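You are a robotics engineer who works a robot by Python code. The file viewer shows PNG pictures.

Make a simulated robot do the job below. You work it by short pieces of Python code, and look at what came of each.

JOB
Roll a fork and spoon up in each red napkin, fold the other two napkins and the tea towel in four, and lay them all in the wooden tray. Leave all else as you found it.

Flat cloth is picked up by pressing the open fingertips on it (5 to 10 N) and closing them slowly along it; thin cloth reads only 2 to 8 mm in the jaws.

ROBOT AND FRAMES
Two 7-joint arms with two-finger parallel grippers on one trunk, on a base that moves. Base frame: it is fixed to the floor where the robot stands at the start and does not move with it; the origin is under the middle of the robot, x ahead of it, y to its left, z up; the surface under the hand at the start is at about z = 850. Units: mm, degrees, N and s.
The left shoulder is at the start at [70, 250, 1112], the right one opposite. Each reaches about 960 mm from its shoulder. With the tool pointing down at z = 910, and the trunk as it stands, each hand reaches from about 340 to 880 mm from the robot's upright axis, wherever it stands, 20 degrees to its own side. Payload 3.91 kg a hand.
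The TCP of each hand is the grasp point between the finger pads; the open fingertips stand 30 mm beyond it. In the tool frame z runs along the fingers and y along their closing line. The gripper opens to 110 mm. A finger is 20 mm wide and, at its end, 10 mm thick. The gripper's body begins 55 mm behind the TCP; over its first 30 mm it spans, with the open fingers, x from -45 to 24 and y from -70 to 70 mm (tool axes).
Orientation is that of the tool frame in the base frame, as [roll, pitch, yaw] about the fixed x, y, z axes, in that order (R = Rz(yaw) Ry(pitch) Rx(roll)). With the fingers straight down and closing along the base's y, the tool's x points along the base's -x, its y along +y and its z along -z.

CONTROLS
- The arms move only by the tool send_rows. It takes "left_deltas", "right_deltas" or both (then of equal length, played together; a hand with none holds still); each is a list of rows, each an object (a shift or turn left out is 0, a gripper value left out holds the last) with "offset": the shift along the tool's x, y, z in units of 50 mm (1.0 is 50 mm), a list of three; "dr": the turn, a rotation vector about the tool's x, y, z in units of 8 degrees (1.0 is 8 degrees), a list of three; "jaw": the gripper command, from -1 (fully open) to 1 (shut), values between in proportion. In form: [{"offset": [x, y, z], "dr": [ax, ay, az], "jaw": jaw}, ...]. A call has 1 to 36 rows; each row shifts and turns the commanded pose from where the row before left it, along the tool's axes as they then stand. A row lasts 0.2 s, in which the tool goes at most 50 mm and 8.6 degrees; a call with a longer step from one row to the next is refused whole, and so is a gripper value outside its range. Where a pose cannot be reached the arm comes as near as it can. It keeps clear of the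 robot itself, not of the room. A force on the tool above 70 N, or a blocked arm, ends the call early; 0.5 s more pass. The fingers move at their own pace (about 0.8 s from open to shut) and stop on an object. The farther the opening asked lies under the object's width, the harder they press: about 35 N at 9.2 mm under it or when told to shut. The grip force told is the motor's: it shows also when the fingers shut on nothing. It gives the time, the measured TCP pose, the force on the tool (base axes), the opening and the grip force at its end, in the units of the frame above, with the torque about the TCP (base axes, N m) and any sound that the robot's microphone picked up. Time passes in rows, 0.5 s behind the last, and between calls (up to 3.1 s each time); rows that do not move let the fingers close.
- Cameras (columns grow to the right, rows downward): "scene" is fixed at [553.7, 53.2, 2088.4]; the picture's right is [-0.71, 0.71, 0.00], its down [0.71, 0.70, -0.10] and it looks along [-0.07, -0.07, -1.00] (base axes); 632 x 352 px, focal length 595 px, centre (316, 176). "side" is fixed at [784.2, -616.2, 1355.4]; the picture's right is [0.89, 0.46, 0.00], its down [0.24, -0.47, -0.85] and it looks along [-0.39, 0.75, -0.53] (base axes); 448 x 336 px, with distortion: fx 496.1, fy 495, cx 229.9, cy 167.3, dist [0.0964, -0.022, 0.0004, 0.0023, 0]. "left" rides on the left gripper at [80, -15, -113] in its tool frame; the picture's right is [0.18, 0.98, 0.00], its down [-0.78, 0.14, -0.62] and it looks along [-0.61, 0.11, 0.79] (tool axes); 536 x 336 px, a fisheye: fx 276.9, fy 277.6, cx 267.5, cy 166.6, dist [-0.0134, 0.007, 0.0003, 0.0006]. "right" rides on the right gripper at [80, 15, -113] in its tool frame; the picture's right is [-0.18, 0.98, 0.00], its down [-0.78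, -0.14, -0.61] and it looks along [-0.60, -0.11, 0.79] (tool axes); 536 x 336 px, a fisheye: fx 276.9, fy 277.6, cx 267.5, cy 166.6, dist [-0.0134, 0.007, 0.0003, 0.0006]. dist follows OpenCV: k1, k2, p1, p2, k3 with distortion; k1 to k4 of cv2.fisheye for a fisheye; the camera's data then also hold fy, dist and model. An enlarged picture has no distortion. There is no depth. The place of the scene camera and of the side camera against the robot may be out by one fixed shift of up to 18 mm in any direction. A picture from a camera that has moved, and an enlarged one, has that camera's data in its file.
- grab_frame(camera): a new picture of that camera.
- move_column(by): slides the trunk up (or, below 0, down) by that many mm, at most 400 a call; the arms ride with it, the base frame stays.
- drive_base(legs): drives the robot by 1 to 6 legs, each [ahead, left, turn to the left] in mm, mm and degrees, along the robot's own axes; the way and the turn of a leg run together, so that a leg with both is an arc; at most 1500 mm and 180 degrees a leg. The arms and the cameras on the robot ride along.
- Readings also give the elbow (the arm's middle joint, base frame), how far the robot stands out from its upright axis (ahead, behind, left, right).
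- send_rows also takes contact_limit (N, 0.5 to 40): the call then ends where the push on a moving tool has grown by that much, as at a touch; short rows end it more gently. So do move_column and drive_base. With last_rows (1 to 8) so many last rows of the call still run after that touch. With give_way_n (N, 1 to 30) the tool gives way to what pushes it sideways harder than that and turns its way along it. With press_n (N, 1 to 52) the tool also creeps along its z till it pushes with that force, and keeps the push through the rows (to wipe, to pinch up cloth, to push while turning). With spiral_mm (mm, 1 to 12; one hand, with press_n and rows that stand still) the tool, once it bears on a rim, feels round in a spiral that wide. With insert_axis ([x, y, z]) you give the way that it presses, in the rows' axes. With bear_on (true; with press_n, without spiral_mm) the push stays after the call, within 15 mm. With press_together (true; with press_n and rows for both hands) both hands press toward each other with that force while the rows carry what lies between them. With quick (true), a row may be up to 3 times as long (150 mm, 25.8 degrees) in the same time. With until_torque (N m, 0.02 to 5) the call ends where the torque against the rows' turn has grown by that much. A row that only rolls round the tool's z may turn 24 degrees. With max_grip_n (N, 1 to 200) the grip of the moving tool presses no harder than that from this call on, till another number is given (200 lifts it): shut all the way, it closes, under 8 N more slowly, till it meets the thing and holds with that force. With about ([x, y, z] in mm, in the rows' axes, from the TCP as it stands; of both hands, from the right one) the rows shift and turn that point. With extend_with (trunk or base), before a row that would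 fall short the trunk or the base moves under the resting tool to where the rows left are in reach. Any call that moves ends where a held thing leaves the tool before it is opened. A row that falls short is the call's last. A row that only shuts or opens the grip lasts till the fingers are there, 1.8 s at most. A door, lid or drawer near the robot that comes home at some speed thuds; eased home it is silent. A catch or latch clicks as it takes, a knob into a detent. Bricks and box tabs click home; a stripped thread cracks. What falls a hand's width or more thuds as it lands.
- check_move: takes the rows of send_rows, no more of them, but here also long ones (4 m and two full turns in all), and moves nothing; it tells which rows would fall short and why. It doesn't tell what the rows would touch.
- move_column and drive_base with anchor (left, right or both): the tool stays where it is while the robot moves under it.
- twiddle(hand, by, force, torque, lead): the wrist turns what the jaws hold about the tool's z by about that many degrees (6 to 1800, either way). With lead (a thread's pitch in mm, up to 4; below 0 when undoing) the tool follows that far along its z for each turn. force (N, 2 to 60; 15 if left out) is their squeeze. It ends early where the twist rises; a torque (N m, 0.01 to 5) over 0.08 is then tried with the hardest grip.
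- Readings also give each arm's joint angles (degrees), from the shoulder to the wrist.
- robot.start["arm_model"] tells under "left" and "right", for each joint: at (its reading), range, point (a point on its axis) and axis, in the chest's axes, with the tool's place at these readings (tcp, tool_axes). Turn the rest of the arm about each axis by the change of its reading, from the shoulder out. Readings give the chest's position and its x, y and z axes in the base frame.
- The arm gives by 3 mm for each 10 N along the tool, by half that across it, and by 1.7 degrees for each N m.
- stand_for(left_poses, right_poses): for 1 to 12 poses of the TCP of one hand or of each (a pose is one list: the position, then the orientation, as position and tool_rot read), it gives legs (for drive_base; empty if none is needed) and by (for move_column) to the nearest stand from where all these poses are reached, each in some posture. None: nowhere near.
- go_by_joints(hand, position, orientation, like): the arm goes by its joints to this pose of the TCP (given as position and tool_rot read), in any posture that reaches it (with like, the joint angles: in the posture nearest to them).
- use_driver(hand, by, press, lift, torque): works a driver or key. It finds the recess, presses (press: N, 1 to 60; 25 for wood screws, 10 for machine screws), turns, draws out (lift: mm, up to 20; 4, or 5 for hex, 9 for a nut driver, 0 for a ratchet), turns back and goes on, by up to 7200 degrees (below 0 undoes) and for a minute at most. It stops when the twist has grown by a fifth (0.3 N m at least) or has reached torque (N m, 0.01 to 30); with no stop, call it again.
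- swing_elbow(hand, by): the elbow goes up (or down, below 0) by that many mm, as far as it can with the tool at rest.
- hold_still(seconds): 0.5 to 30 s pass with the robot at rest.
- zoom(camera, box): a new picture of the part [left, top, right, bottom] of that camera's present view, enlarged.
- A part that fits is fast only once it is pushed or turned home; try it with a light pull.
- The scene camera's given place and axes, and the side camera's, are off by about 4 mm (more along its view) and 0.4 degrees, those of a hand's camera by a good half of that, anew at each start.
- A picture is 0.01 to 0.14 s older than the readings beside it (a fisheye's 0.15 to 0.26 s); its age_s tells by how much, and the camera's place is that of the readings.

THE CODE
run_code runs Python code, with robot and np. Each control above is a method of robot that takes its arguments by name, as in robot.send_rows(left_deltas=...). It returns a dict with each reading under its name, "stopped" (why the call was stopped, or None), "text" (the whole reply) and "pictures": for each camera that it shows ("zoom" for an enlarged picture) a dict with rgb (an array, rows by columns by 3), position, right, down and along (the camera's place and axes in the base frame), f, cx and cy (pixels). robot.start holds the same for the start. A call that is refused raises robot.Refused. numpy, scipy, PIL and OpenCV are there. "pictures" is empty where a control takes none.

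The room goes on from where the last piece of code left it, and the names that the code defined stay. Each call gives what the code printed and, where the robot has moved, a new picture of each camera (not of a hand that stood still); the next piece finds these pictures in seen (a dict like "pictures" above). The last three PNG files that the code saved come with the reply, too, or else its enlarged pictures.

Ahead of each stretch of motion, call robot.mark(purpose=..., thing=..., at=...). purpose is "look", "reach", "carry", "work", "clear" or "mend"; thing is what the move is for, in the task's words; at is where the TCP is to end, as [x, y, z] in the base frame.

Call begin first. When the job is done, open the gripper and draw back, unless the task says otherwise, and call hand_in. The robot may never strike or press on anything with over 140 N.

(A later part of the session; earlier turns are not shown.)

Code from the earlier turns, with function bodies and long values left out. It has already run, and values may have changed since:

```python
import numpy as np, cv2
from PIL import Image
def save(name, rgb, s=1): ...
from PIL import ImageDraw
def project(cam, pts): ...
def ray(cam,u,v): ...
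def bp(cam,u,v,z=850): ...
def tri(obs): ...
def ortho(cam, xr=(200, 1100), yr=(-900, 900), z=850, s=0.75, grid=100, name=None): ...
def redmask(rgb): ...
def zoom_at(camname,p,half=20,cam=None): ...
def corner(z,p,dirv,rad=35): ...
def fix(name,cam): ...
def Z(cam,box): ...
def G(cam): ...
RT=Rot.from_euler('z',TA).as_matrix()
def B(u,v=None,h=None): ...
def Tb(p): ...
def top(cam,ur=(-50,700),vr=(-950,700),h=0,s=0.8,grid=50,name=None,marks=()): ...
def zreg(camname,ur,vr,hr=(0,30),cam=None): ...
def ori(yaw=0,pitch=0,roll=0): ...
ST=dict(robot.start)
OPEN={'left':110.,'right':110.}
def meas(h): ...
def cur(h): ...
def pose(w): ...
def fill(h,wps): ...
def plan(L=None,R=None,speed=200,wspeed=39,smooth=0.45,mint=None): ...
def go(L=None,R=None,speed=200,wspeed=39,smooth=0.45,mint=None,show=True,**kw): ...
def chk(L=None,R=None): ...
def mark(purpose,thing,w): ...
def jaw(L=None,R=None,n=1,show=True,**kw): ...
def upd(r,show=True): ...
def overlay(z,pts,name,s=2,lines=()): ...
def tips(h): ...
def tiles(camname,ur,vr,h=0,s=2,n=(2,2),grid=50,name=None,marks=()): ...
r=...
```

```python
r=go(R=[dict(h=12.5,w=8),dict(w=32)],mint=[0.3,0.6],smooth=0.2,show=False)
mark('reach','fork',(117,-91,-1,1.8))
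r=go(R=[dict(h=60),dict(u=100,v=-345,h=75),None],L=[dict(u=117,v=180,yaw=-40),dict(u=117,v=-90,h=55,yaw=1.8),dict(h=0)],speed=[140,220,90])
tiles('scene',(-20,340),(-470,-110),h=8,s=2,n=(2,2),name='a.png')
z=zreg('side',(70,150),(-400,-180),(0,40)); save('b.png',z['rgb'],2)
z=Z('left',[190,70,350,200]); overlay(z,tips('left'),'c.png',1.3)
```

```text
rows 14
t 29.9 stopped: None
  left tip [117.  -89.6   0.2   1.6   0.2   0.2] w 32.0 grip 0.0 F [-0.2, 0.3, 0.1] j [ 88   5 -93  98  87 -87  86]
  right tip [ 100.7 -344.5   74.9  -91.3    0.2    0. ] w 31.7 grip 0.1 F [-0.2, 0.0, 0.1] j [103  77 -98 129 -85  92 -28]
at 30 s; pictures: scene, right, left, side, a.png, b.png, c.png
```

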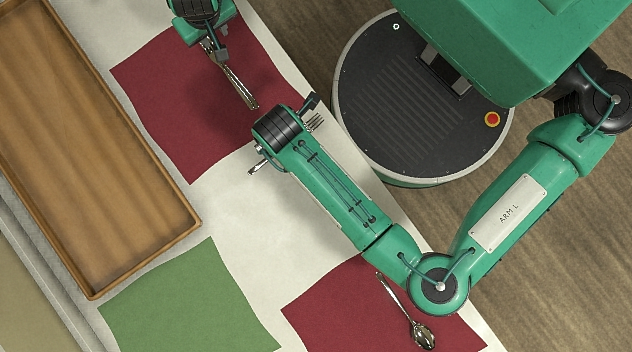

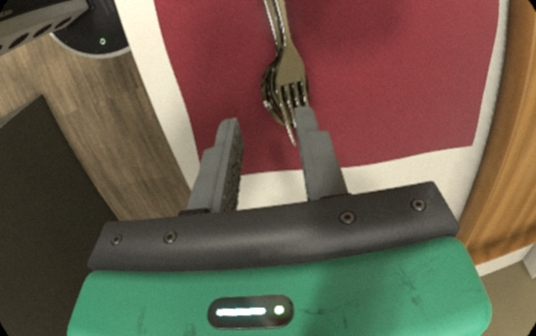

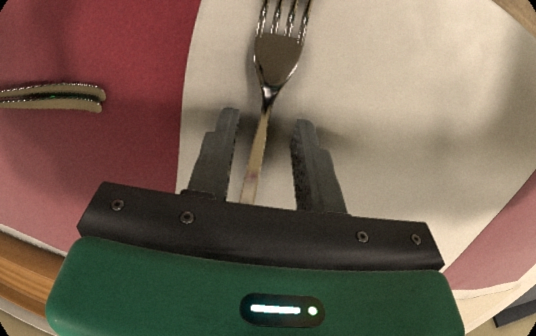

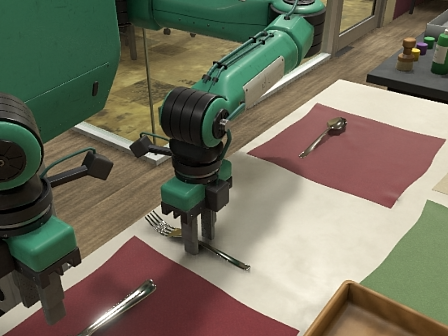

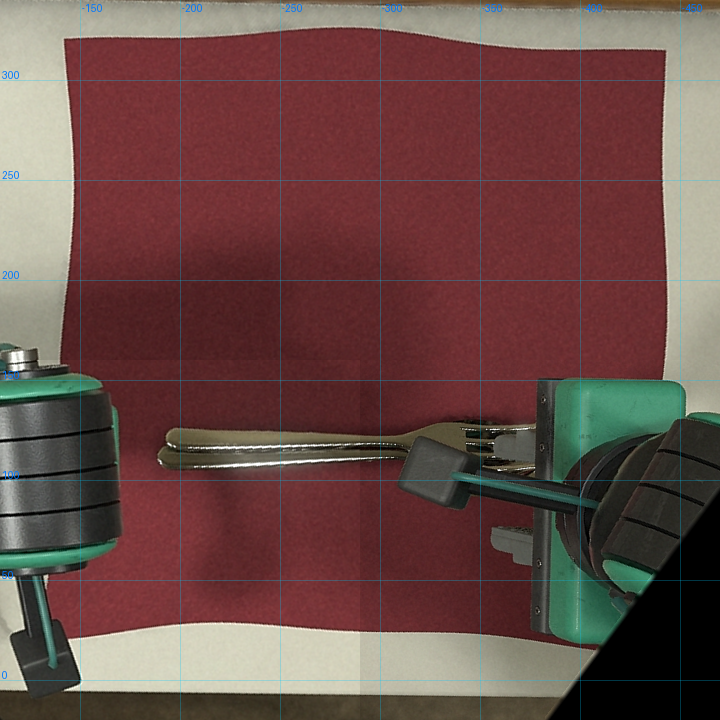

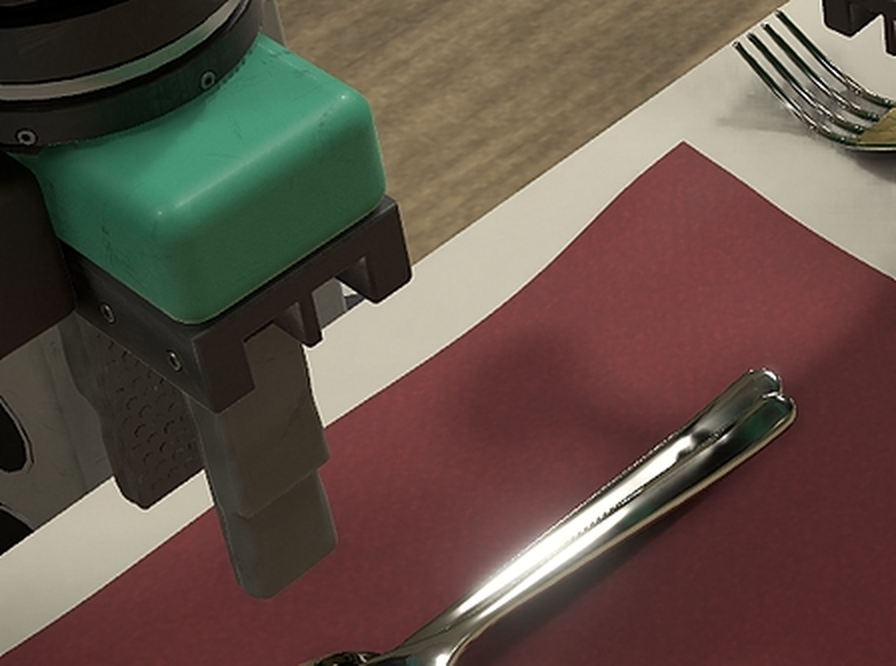

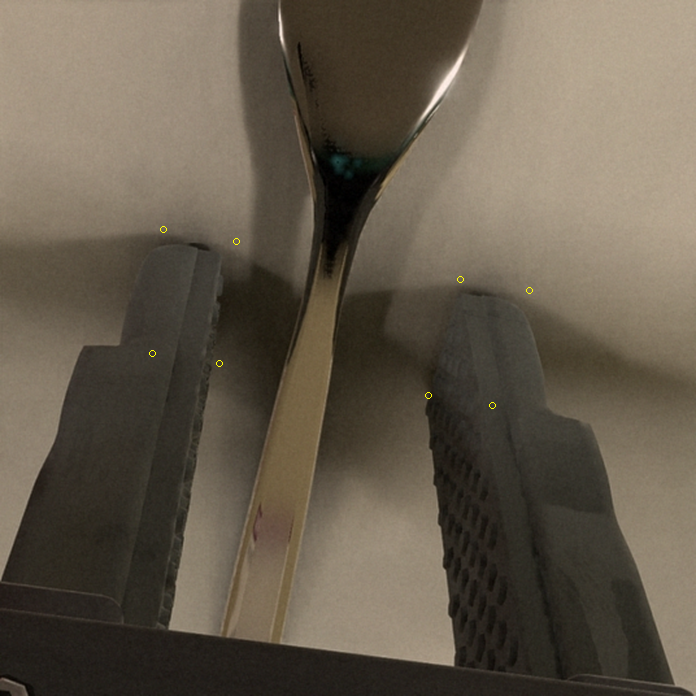

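```python
tiles('scene',(-20,250),(160,500),h=8,s=2,n=(2,2),name='a.png')
r=go(L=[dict(v=-91.5,h=0.5,w=16),dict(w=0)],mint=[0.3,0.5],smooth=0.2,max_grip_n=20)
if ST['left_gripper_width']>2.5:
    mark('carry','fork onto the red napkin',(116,328,15,-91))
    r=go(L=[dict(h=55),dict(u=116,v=328,h=50,yaw=-91),dict(h=16)],speed=[130,220,70])
    z=zreg('side',(70,150),(210,450),(0,40)); save('b.png',z['rgb'],2)
    z=Z('left',[170,0,370,210]); save('c.png',z['rgb'],1.5)
```

```text
rows 6
t 32.1 stopped: None
  left tip [117.6 -91.5   0.2   1.6   0.1   0.2] w 6.8 grip 23.4 F [-0.2, 0.2, 0.3] j [ 88   5 -93  97  87 -87  86]
  right tip [ 100.6 -344.4   75.2  -91.3    0.2    0. ] w 31.7 grip 0.1 F [-0.1, 0.2, -0.1] j [103  77 -98 129 -85  92 -28]
rows 19
t 36.3 stopped: None
  left tip [114.1 329.4  17.  -90.6   0.4   0.4] w 6.8 grip 23.9 F [-0.5, 0.1, -0.3] j [ 88  60 -90 112  88 -89 -47]
  right tip [ 100.5 -343.8   75.5  -91.3    0.2   -0.1] w 31.7 grip 0.1 F [-0.2, 0.1, -0.1] j [103  77 -98 129 -84  92 -28]
at 36 s; pictures: scene, left, side, a.png, b.png, c.png
```

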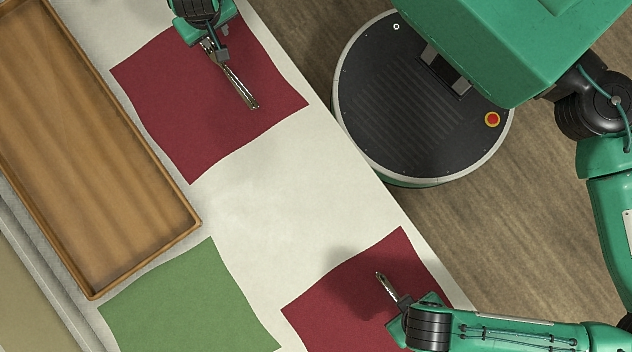

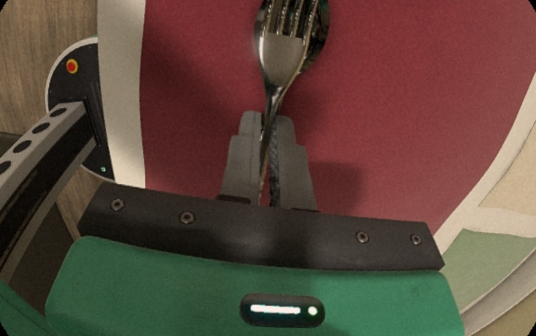

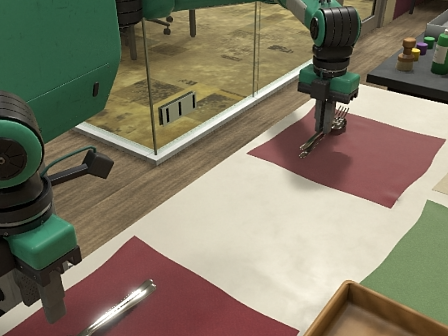

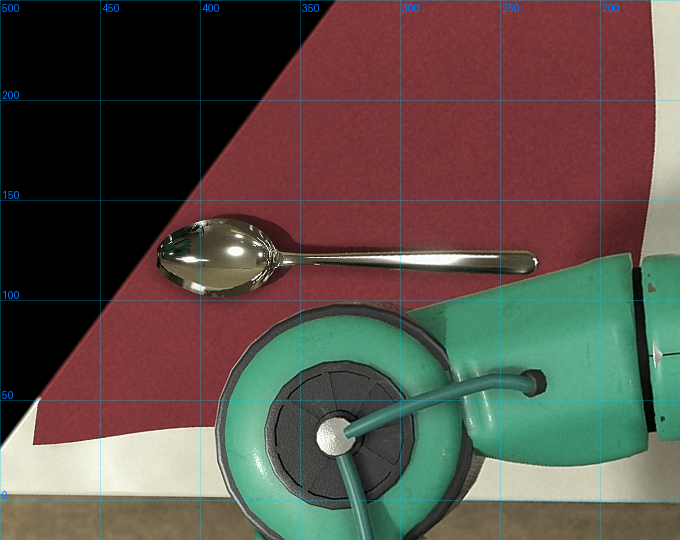

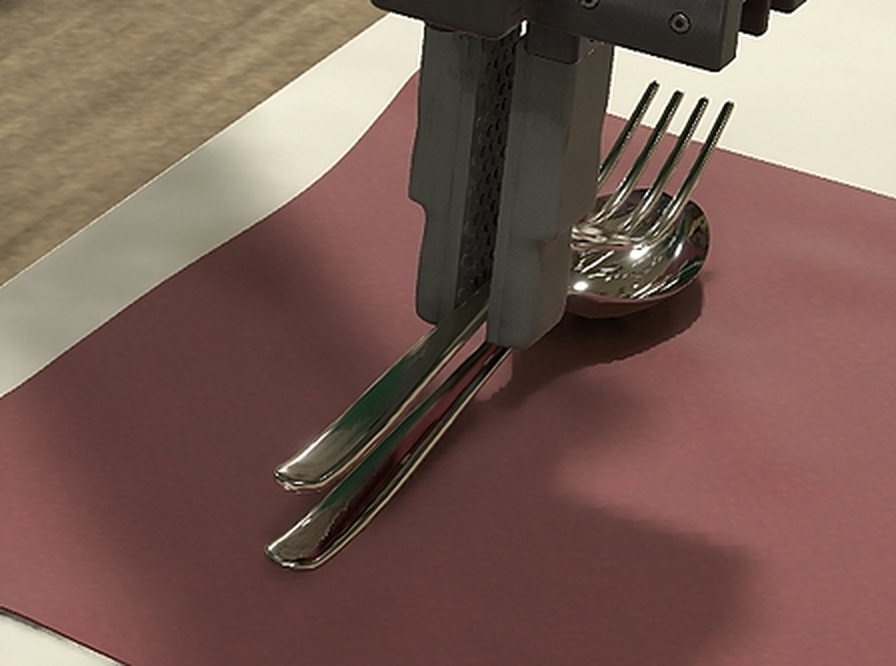

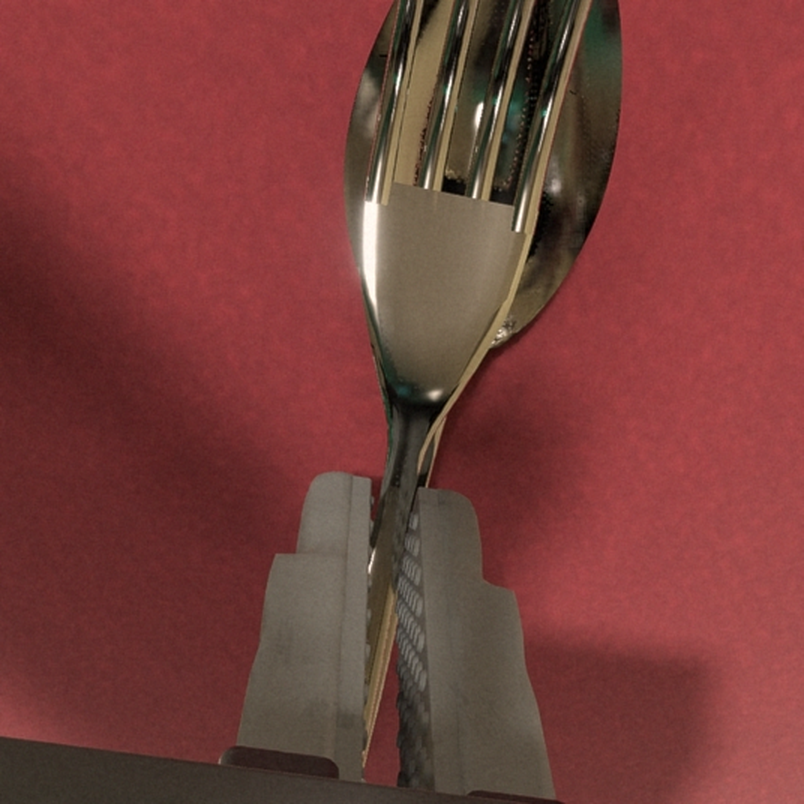

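```python
r=go(L=[dict(u=116.5,h=14,w=8),dict(w=32),dict(h=75,w=36)],mint=[0.3,0.6,0.5],smooth=0.25)
mark('reach','red napkin',(35,-150,60,-91))
r=upd(robot.drive_base(legs=[[-85,-190,-8]],anchor='right'))
print(ST['robot x, y, heading'])
tiles('scene',(-20,340),(-470,-110),h=1,s=2,n=(2,2),name='a.png')
tiles('right',(-20,340),(-470,-110),h=1,s=2,n=(2,2),name='b.png')
tiles('scene',(-20,250),(160,500),h=8,s=2,n=(2,2),name='c.png')
```

```text
rows 9
t 39.9 stopped: None
  left tip [116.1 328.6  73.6 -90.6   0.3   0.1] w 35.8 grip 0.0 F [0.0, -0.2, 0.0] j [ 93  60 -88 111  93 -94 -47]
  right tip [ 100.4 -343.8   75.5  -91.3    0.2    0. ] w 31.7 grip 0.0 F [0.0, 0.2, 0.0] j [103  77 -98 129 -85  92 -28]
t 44.7 stopped: None
  left tip [ 94.4  62.3  73.8 -98.5   0.2   0. ] w 35.8 grip 0.0 F [-0.3, 0.1, 0.1] j [ 93  60 -88 112  93 -94 -47]
  right tip [ 100.8 -343.3   75.   -91.1    0.1    0.2] w 31.7 grip 0.1 F [-0.1, 0.2, 0.0] j [ 99  32 -96 107 -83  87 -14]
[-96.2, -183.0, -8.2]
at 45 s; pictures: scene, left, side, a.png, b.png, c.png
```

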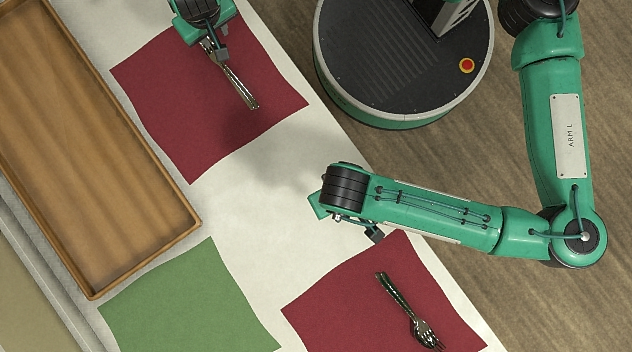

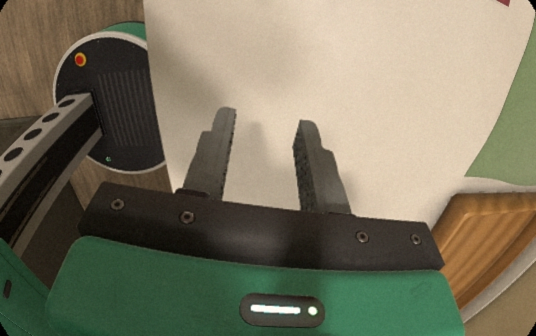

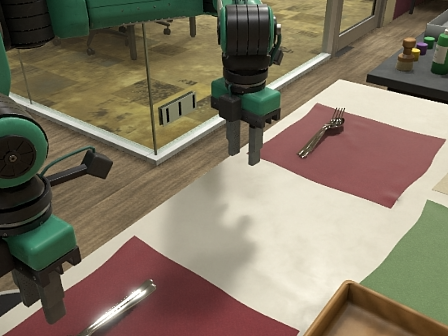

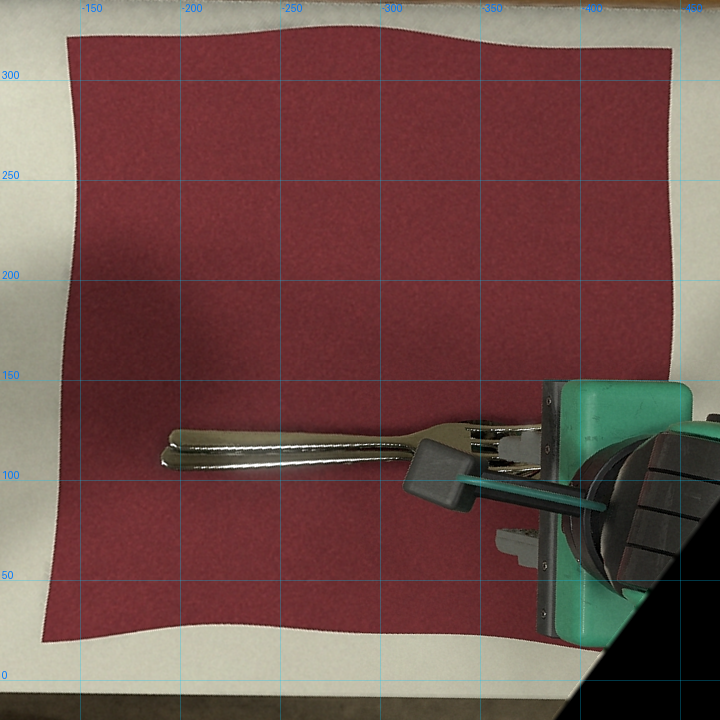

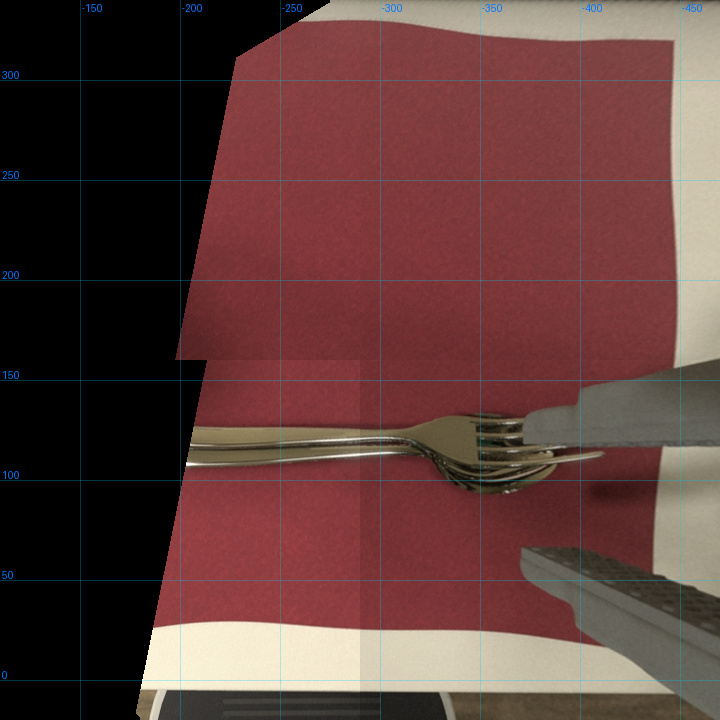

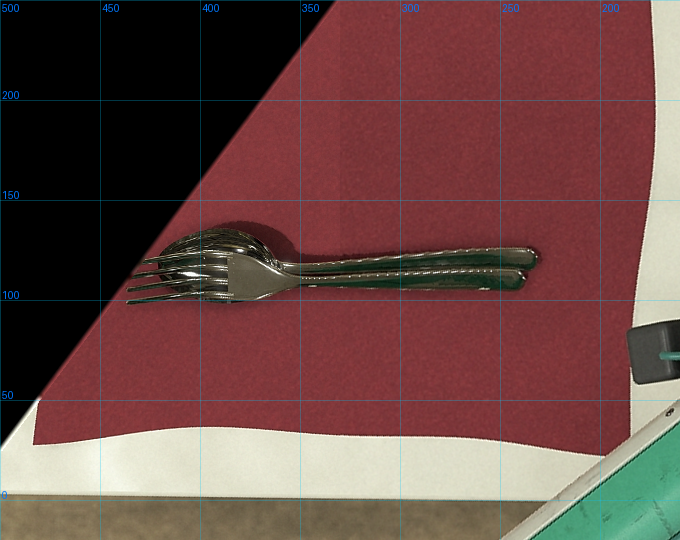

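```python
def pinch(hands,w0,n=8,press=7,shift=None,pre=2,**kw):
    # shift: table-frame (u,v) travel of the hand while the fingers close
    a={}
    for h in hands:
        p,R=meas(h); d=np.zeros(3) if not shift or h not in shift else R.T@(RT@np.array([*shift[h],0.]))
        rows=[{'offset':[0,0,0]} for _ in range(pre)]
        for i in range(n):
            rows.append({'offset':(d/n/50).tolist(),'jaw':float(1-(w0*(1-(i+1)/n))/55)})
        rows+=[{'jaw':1.0}]
        a[h+'_deltas']=rows; OPEN[h]=0.
    return upd(robot.send_rows(**a,press_n=press,**kw))
mark('reach','red napkin near corners',(45,-150,2,-91))
r=go(L=[dict(u=45,v=-150,h=45,yaw=-91,pitch=0,roll=0,w=36),dict(h=2)],R=[dict(u=40,v=-418,h=45,yaw=-91,pitch=0,roll=0,w=36),dict(h=1)],speed=[200,90],max_grip_n=200)
z=Z('left',[190,50,350,200]); save('a.png',z['rgb'],1.3)
z=Z('right',[190,50,350,200]); save('b.png',z['rgb'],1.3)
```

```text
rows 11
t 47.5 stopped: None
  left tip [  44.6 -150.8    1.4  -91.3    0.2   -0.1] w 35.8 grip 0.1 F [-0.6, 0.2, 0.0] j [ 86  34 -92 116  85 -88 -10]
  right tip [  40.1 -418.2    0.9  -91.1    0.1    0.2] w 34.7 grip 0.0 F [-0.1, 0.1, 0.2] j [  93   46 -100  121  -92   82  -13]
at 48 s; pictures: scene, right, left, side, a.png, b.png
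```

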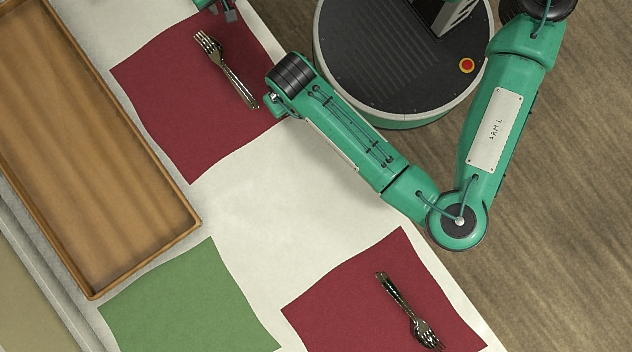

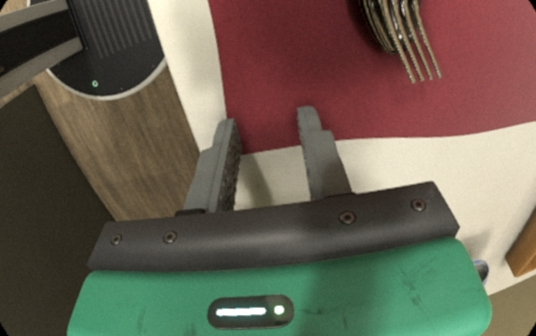

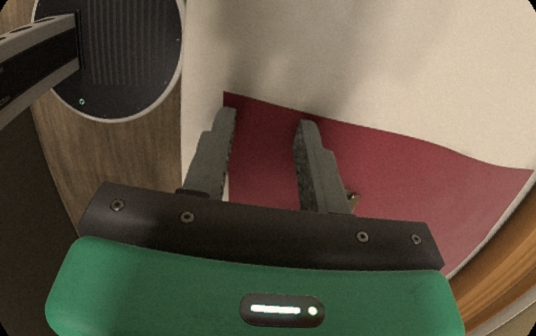

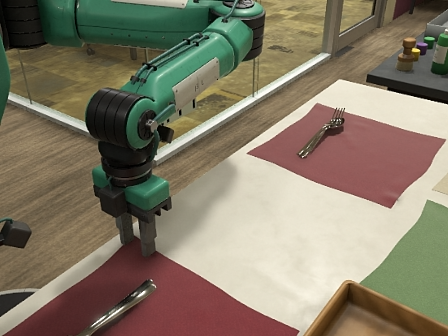

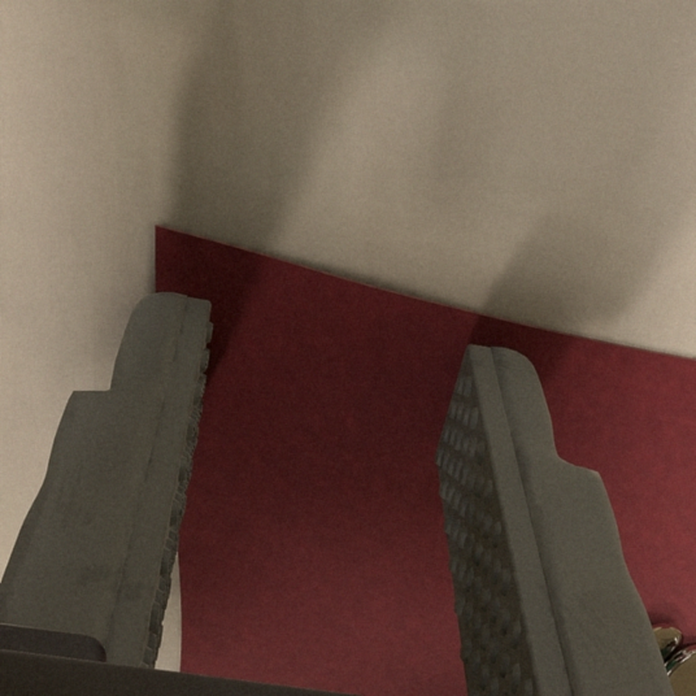

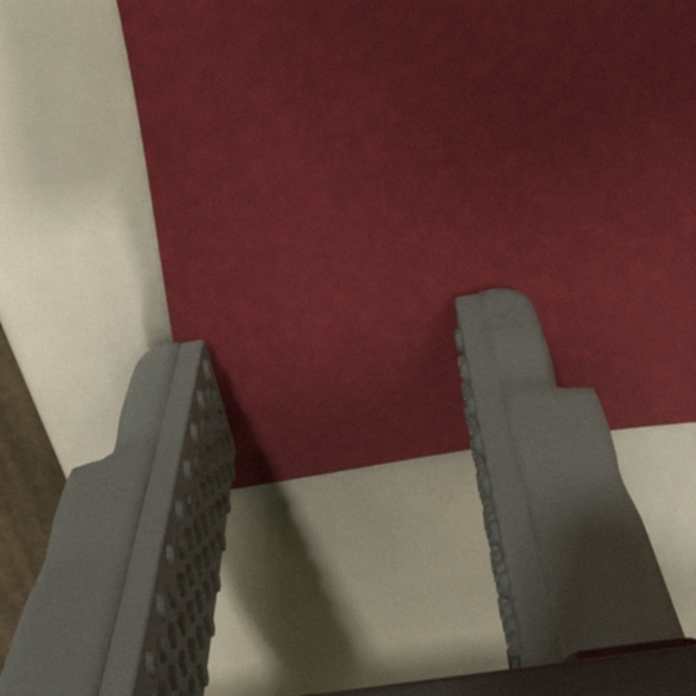

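```python
r=pinch(['left','right'],35,n=8,press=7,shift={'left':(14,0),'right':(14,0)})
z=Z('left',[170,30,370,210]); save('a.png',z['rgb'],1.3)
z=Z('right',[170,30,370,210]); save('b.png',z['rgb'],1.3)
z=zreg('side',(0,130),(-300,-110),(0,50)); save('c.png',z['rgb'],2)
```

```text
t 49.9 stopped: None
  left tip [  57.8 -151.7   -0.8  -91.     0.1   -0.2] w 1.4 grip 35.1 F [-2.2, -1.7, 6.8] j [ 86  34 -92 114  85 -88 -11]
  right tip [  53.5 -418.3   -1.   -91.     0.2    0.2] w 1.6 grip 35.1 F [-1.3, 2.5, 6.6] j [  93   45 -100  119  -92   82  -15]
at 50 s; pictures: scene, right, left, side, a.png, b.png, c.png
```

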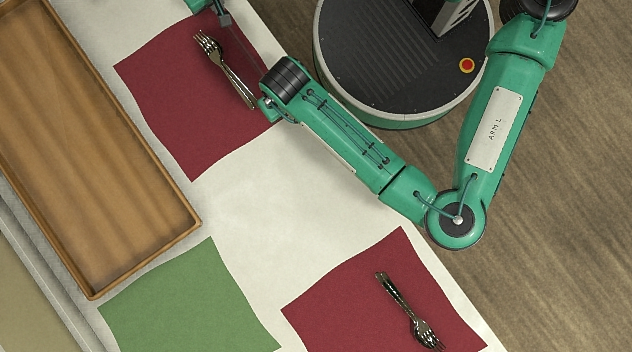

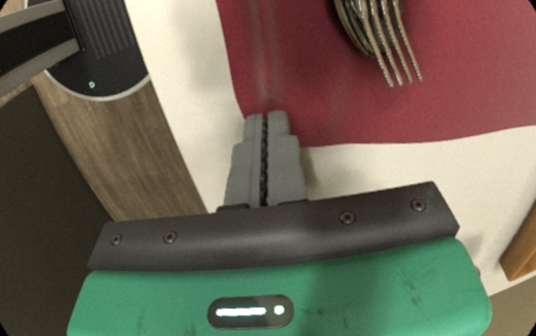

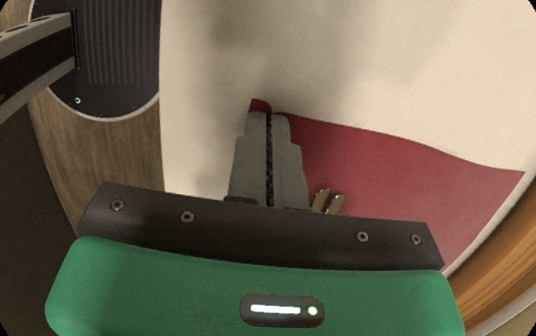

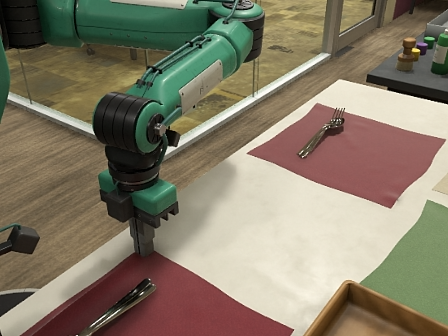

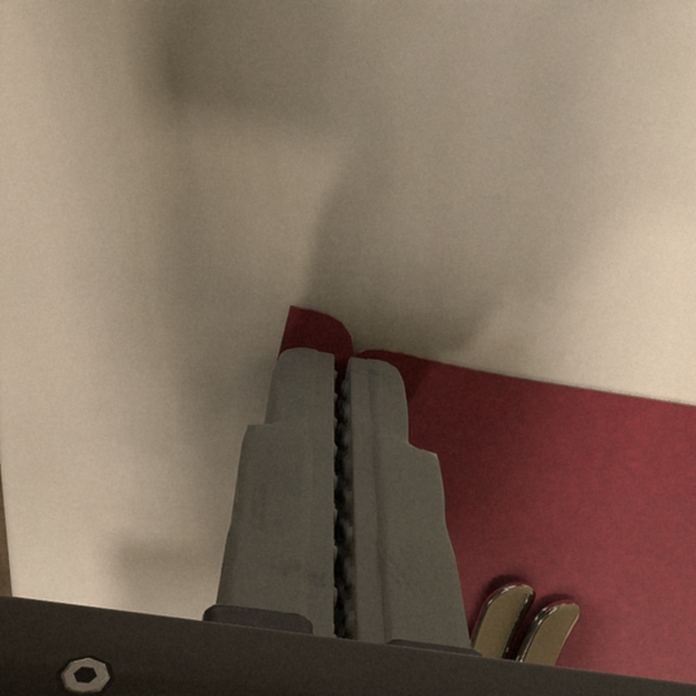

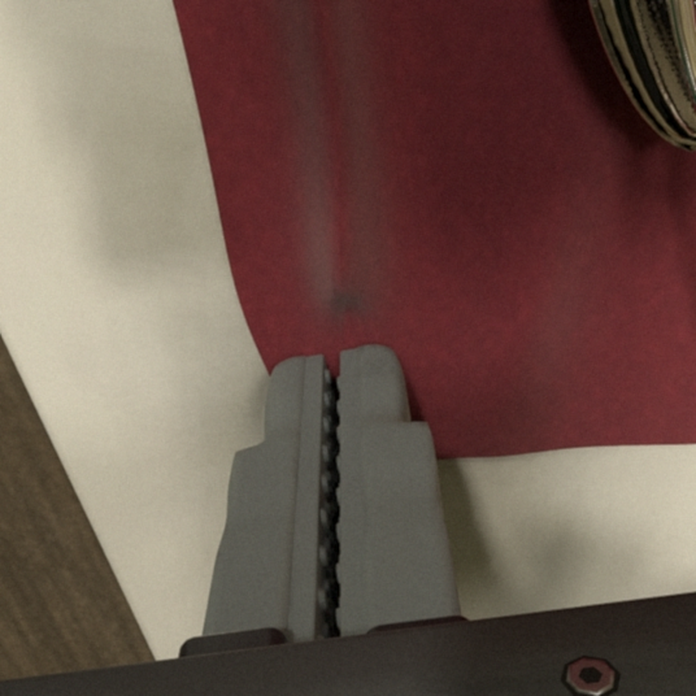

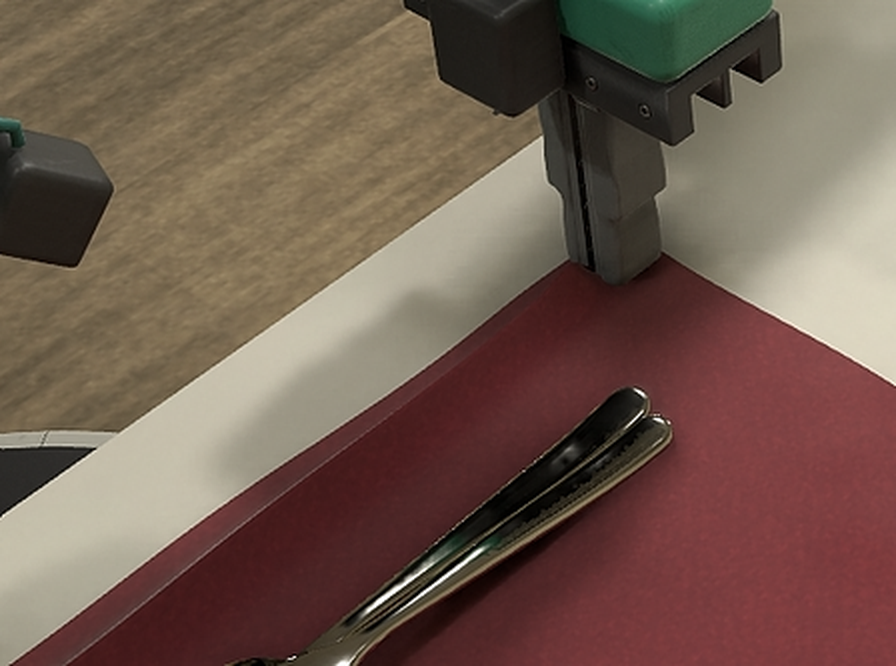

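```python
mark('work','fold the red napkin edge over the cutlery',(75,-152,35,-91))
r=go(L=[dict(u=62,v=-153,h=20,pitch=3),dict(u=74,h=36,pitch=12)],R=[dict(u=58,v=-417,h=20,pitch=3),dict(u=70,h=36,pitch=12)],speed=60)
z=Z('left',[140,0,400,210]); save('a.png',z['rgb'],1.5)
z=Z('right',[140,0,400,210]); save('b.png',z['rgb'],1.5)
z=zreg('side',(0,130),(-350,-110),(0,50)); save('c.png',z['rgb'],2)
```

```text
rows 6
t 52.3 stopped: None
  left tip [  75.  -152.5   33.1  -90.9   12.     0.1] w 1.4 grip 35.0 F [-0.3, -1.2, -0.7] j [ 87  31 -88 103  99 -95 -19]
  right tip [  70.6 -418.5   32.6  -91.    11.7    0.2] w 1.6 grip 35.3 F [0.0, 0.9, 0.2] j [ 94  42 -97 108 -78  90 -23]
at 52 s; pictures: scene, right, left, side, a.png, b.png, c.png
```

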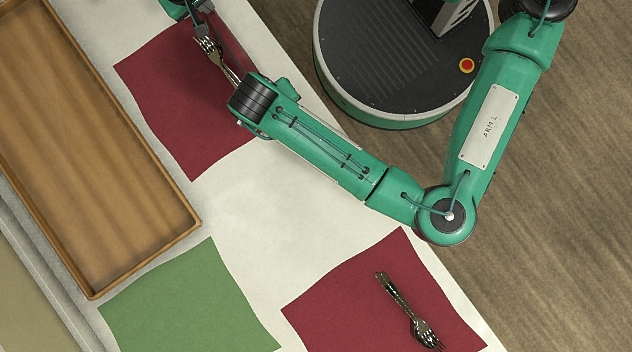

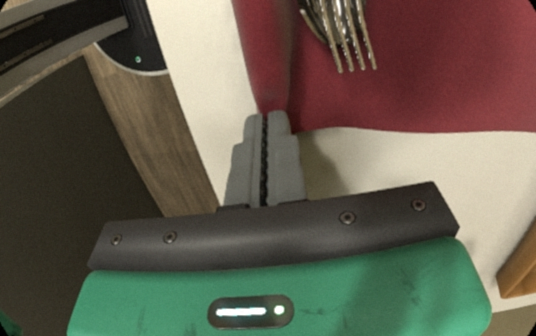

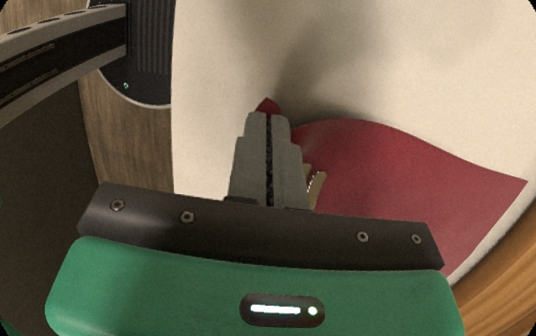

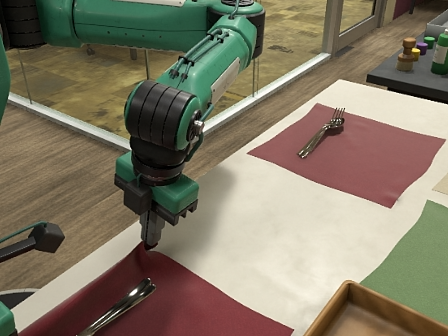

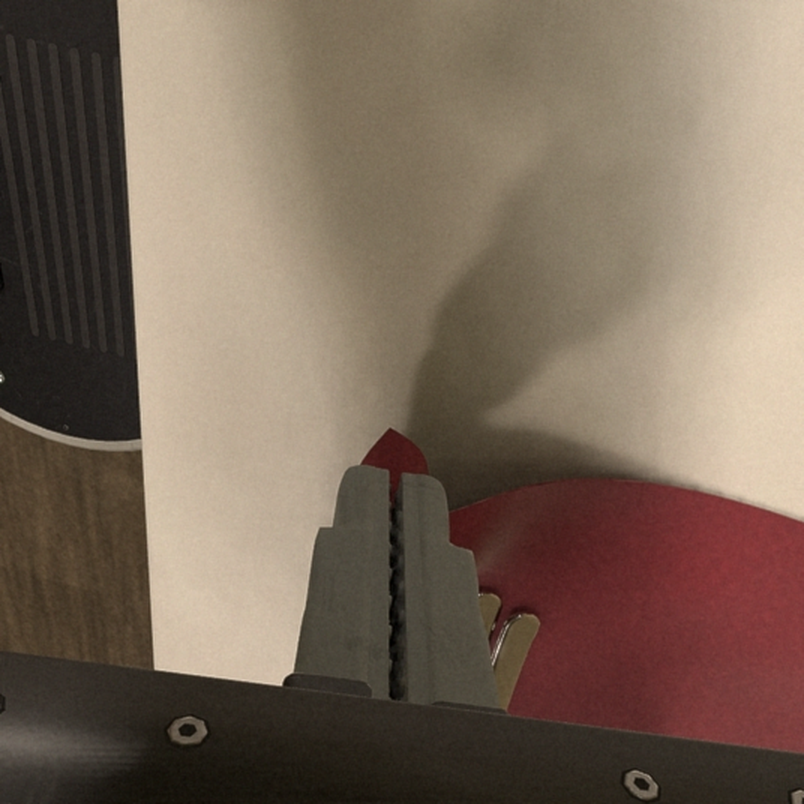

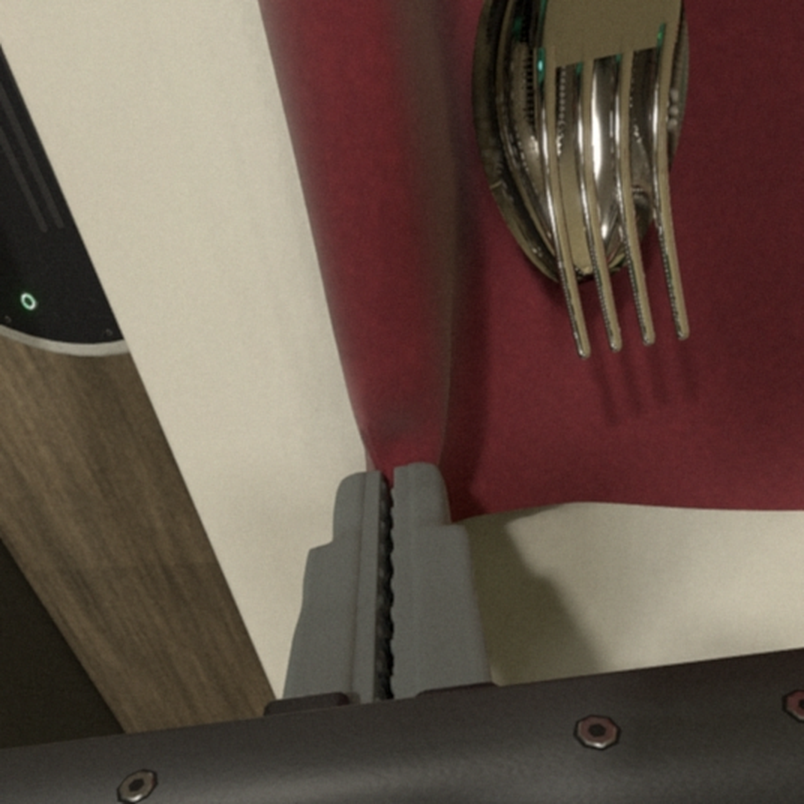

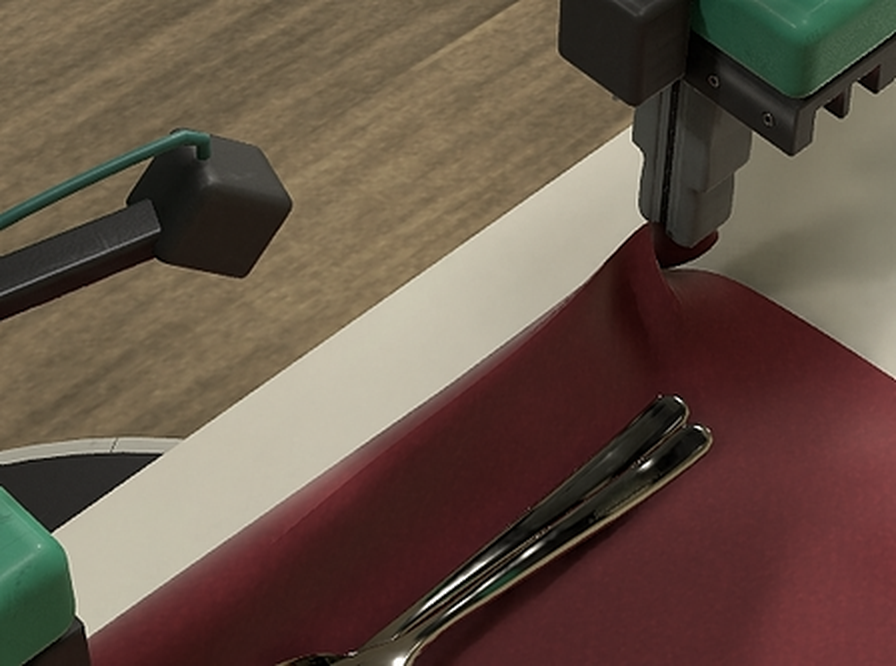

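```python
mark('work','fold the red napkin edge over the cutlery',(146,-154,30,-91,35))
r=go(L=[dict(u=98,v=-154,h=50,pitch=20),dict(u=128,h=46,pitch=30),dict(u=146,h=30,pitch=35)],R=[dict(u=95,v=-417,h=52,pitch=20),dict(u=125,h=48,pitch=30),dict(u=143,h=34,pitch=35)],speed=60)
z=Z('left',[140,0,400,210]); save('a.png',z['rgb'],1.5)
z=Z('right',[140,0,400,210]); save('b.png',z['rgb'],1.5)
z=zreg('side',(50,180),(-350,-110),(0,50)); save('c.png',z['rgb'],2)
```

```text
rows 11
t 55.0 stopped: None
  left tip [ 145.6 -153.6   29.8  -90.8   34.9   -0.1] w 1.4 grip 35.8 F [-0.4, -1.7, -1.6] j [  90   19  -97   69  119 -106  -39]
  right tip [ 143.3 -417.4   33.3  -91.2   34.9    0.1] w 1.6 grip 35.1 F [-0.9, 1.0, 0.6] j [  93   28 -102   74  -59  104  -42]
at 55 s; pictures: scene, right, left, side, a.png, b.png, c.png
```

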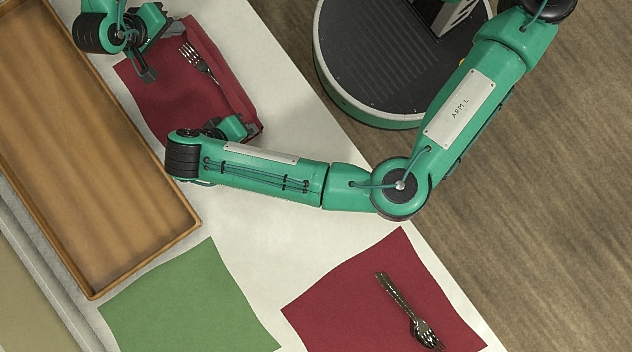

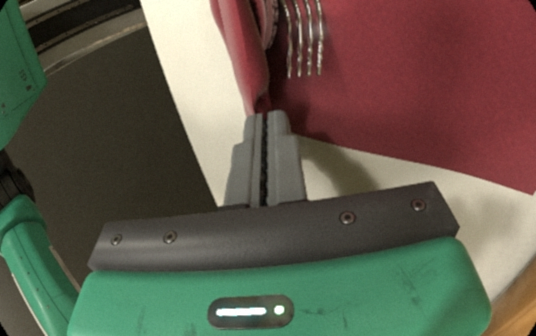

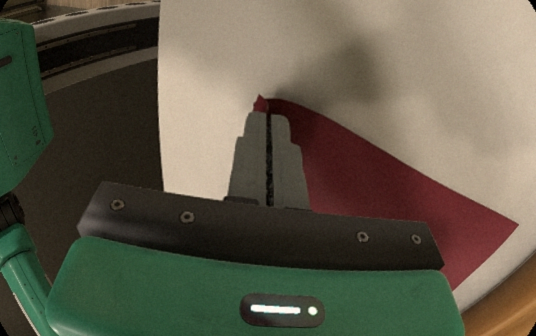

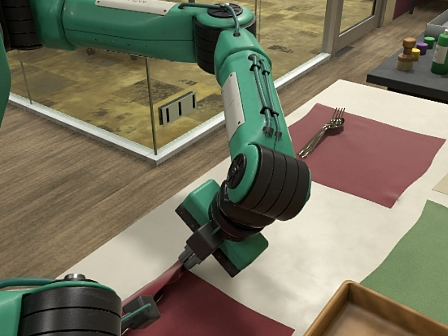

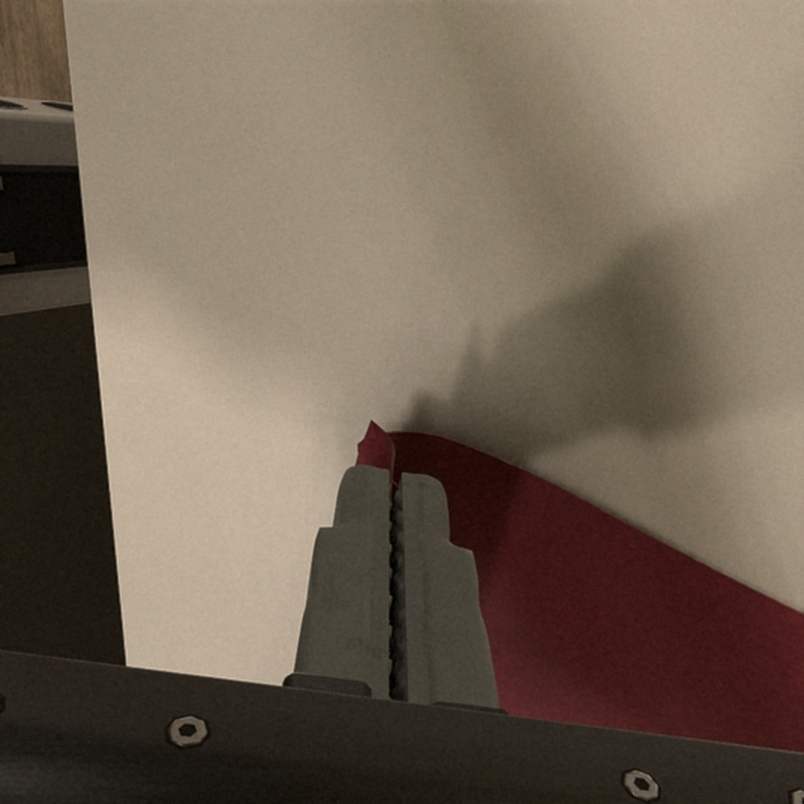

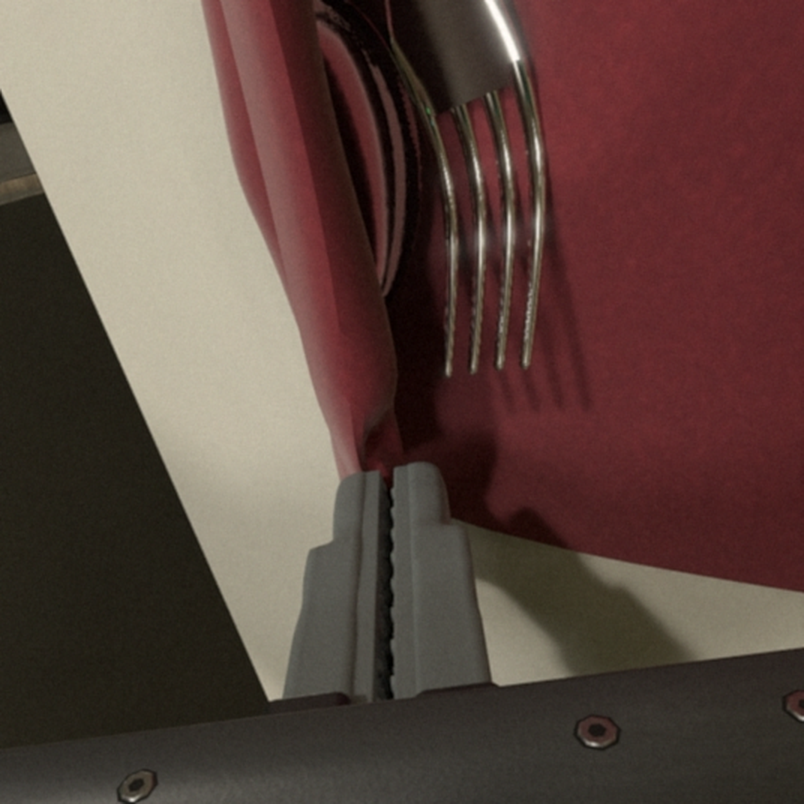

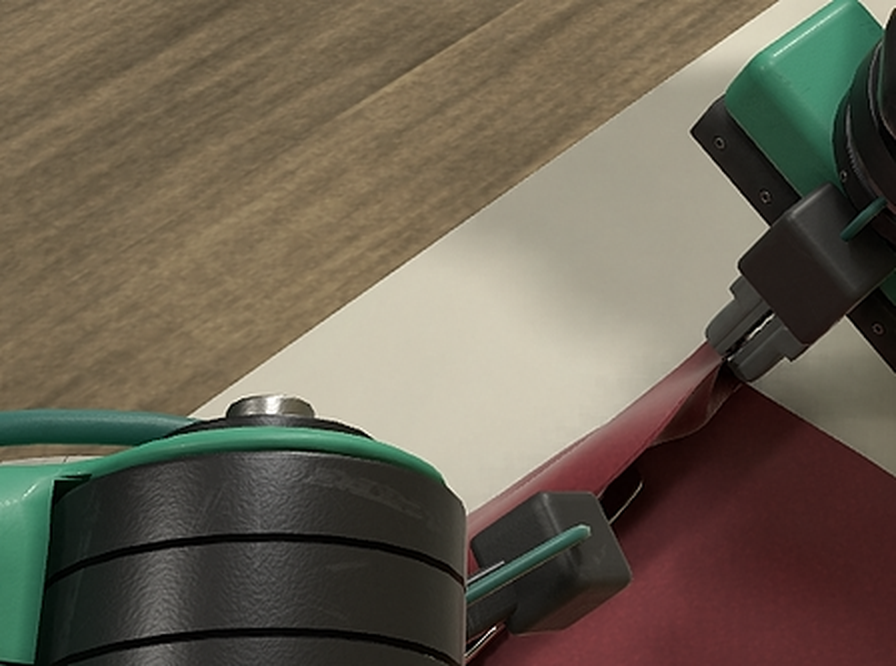

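```python
tiles('scene',(30,280),(-470,-110),h=12,s=3,n=(2,2),name='a.png')
z=Z('right',[170,0,370,90]); save('b.png',z['rgb'],1.5)
z=zreg('scene',(90,190),(-450,-280),(0,40)); save('c.png',z['rgb'],2)
```

```text
at 55 s; pictures: a.png, b.png, c.png
```

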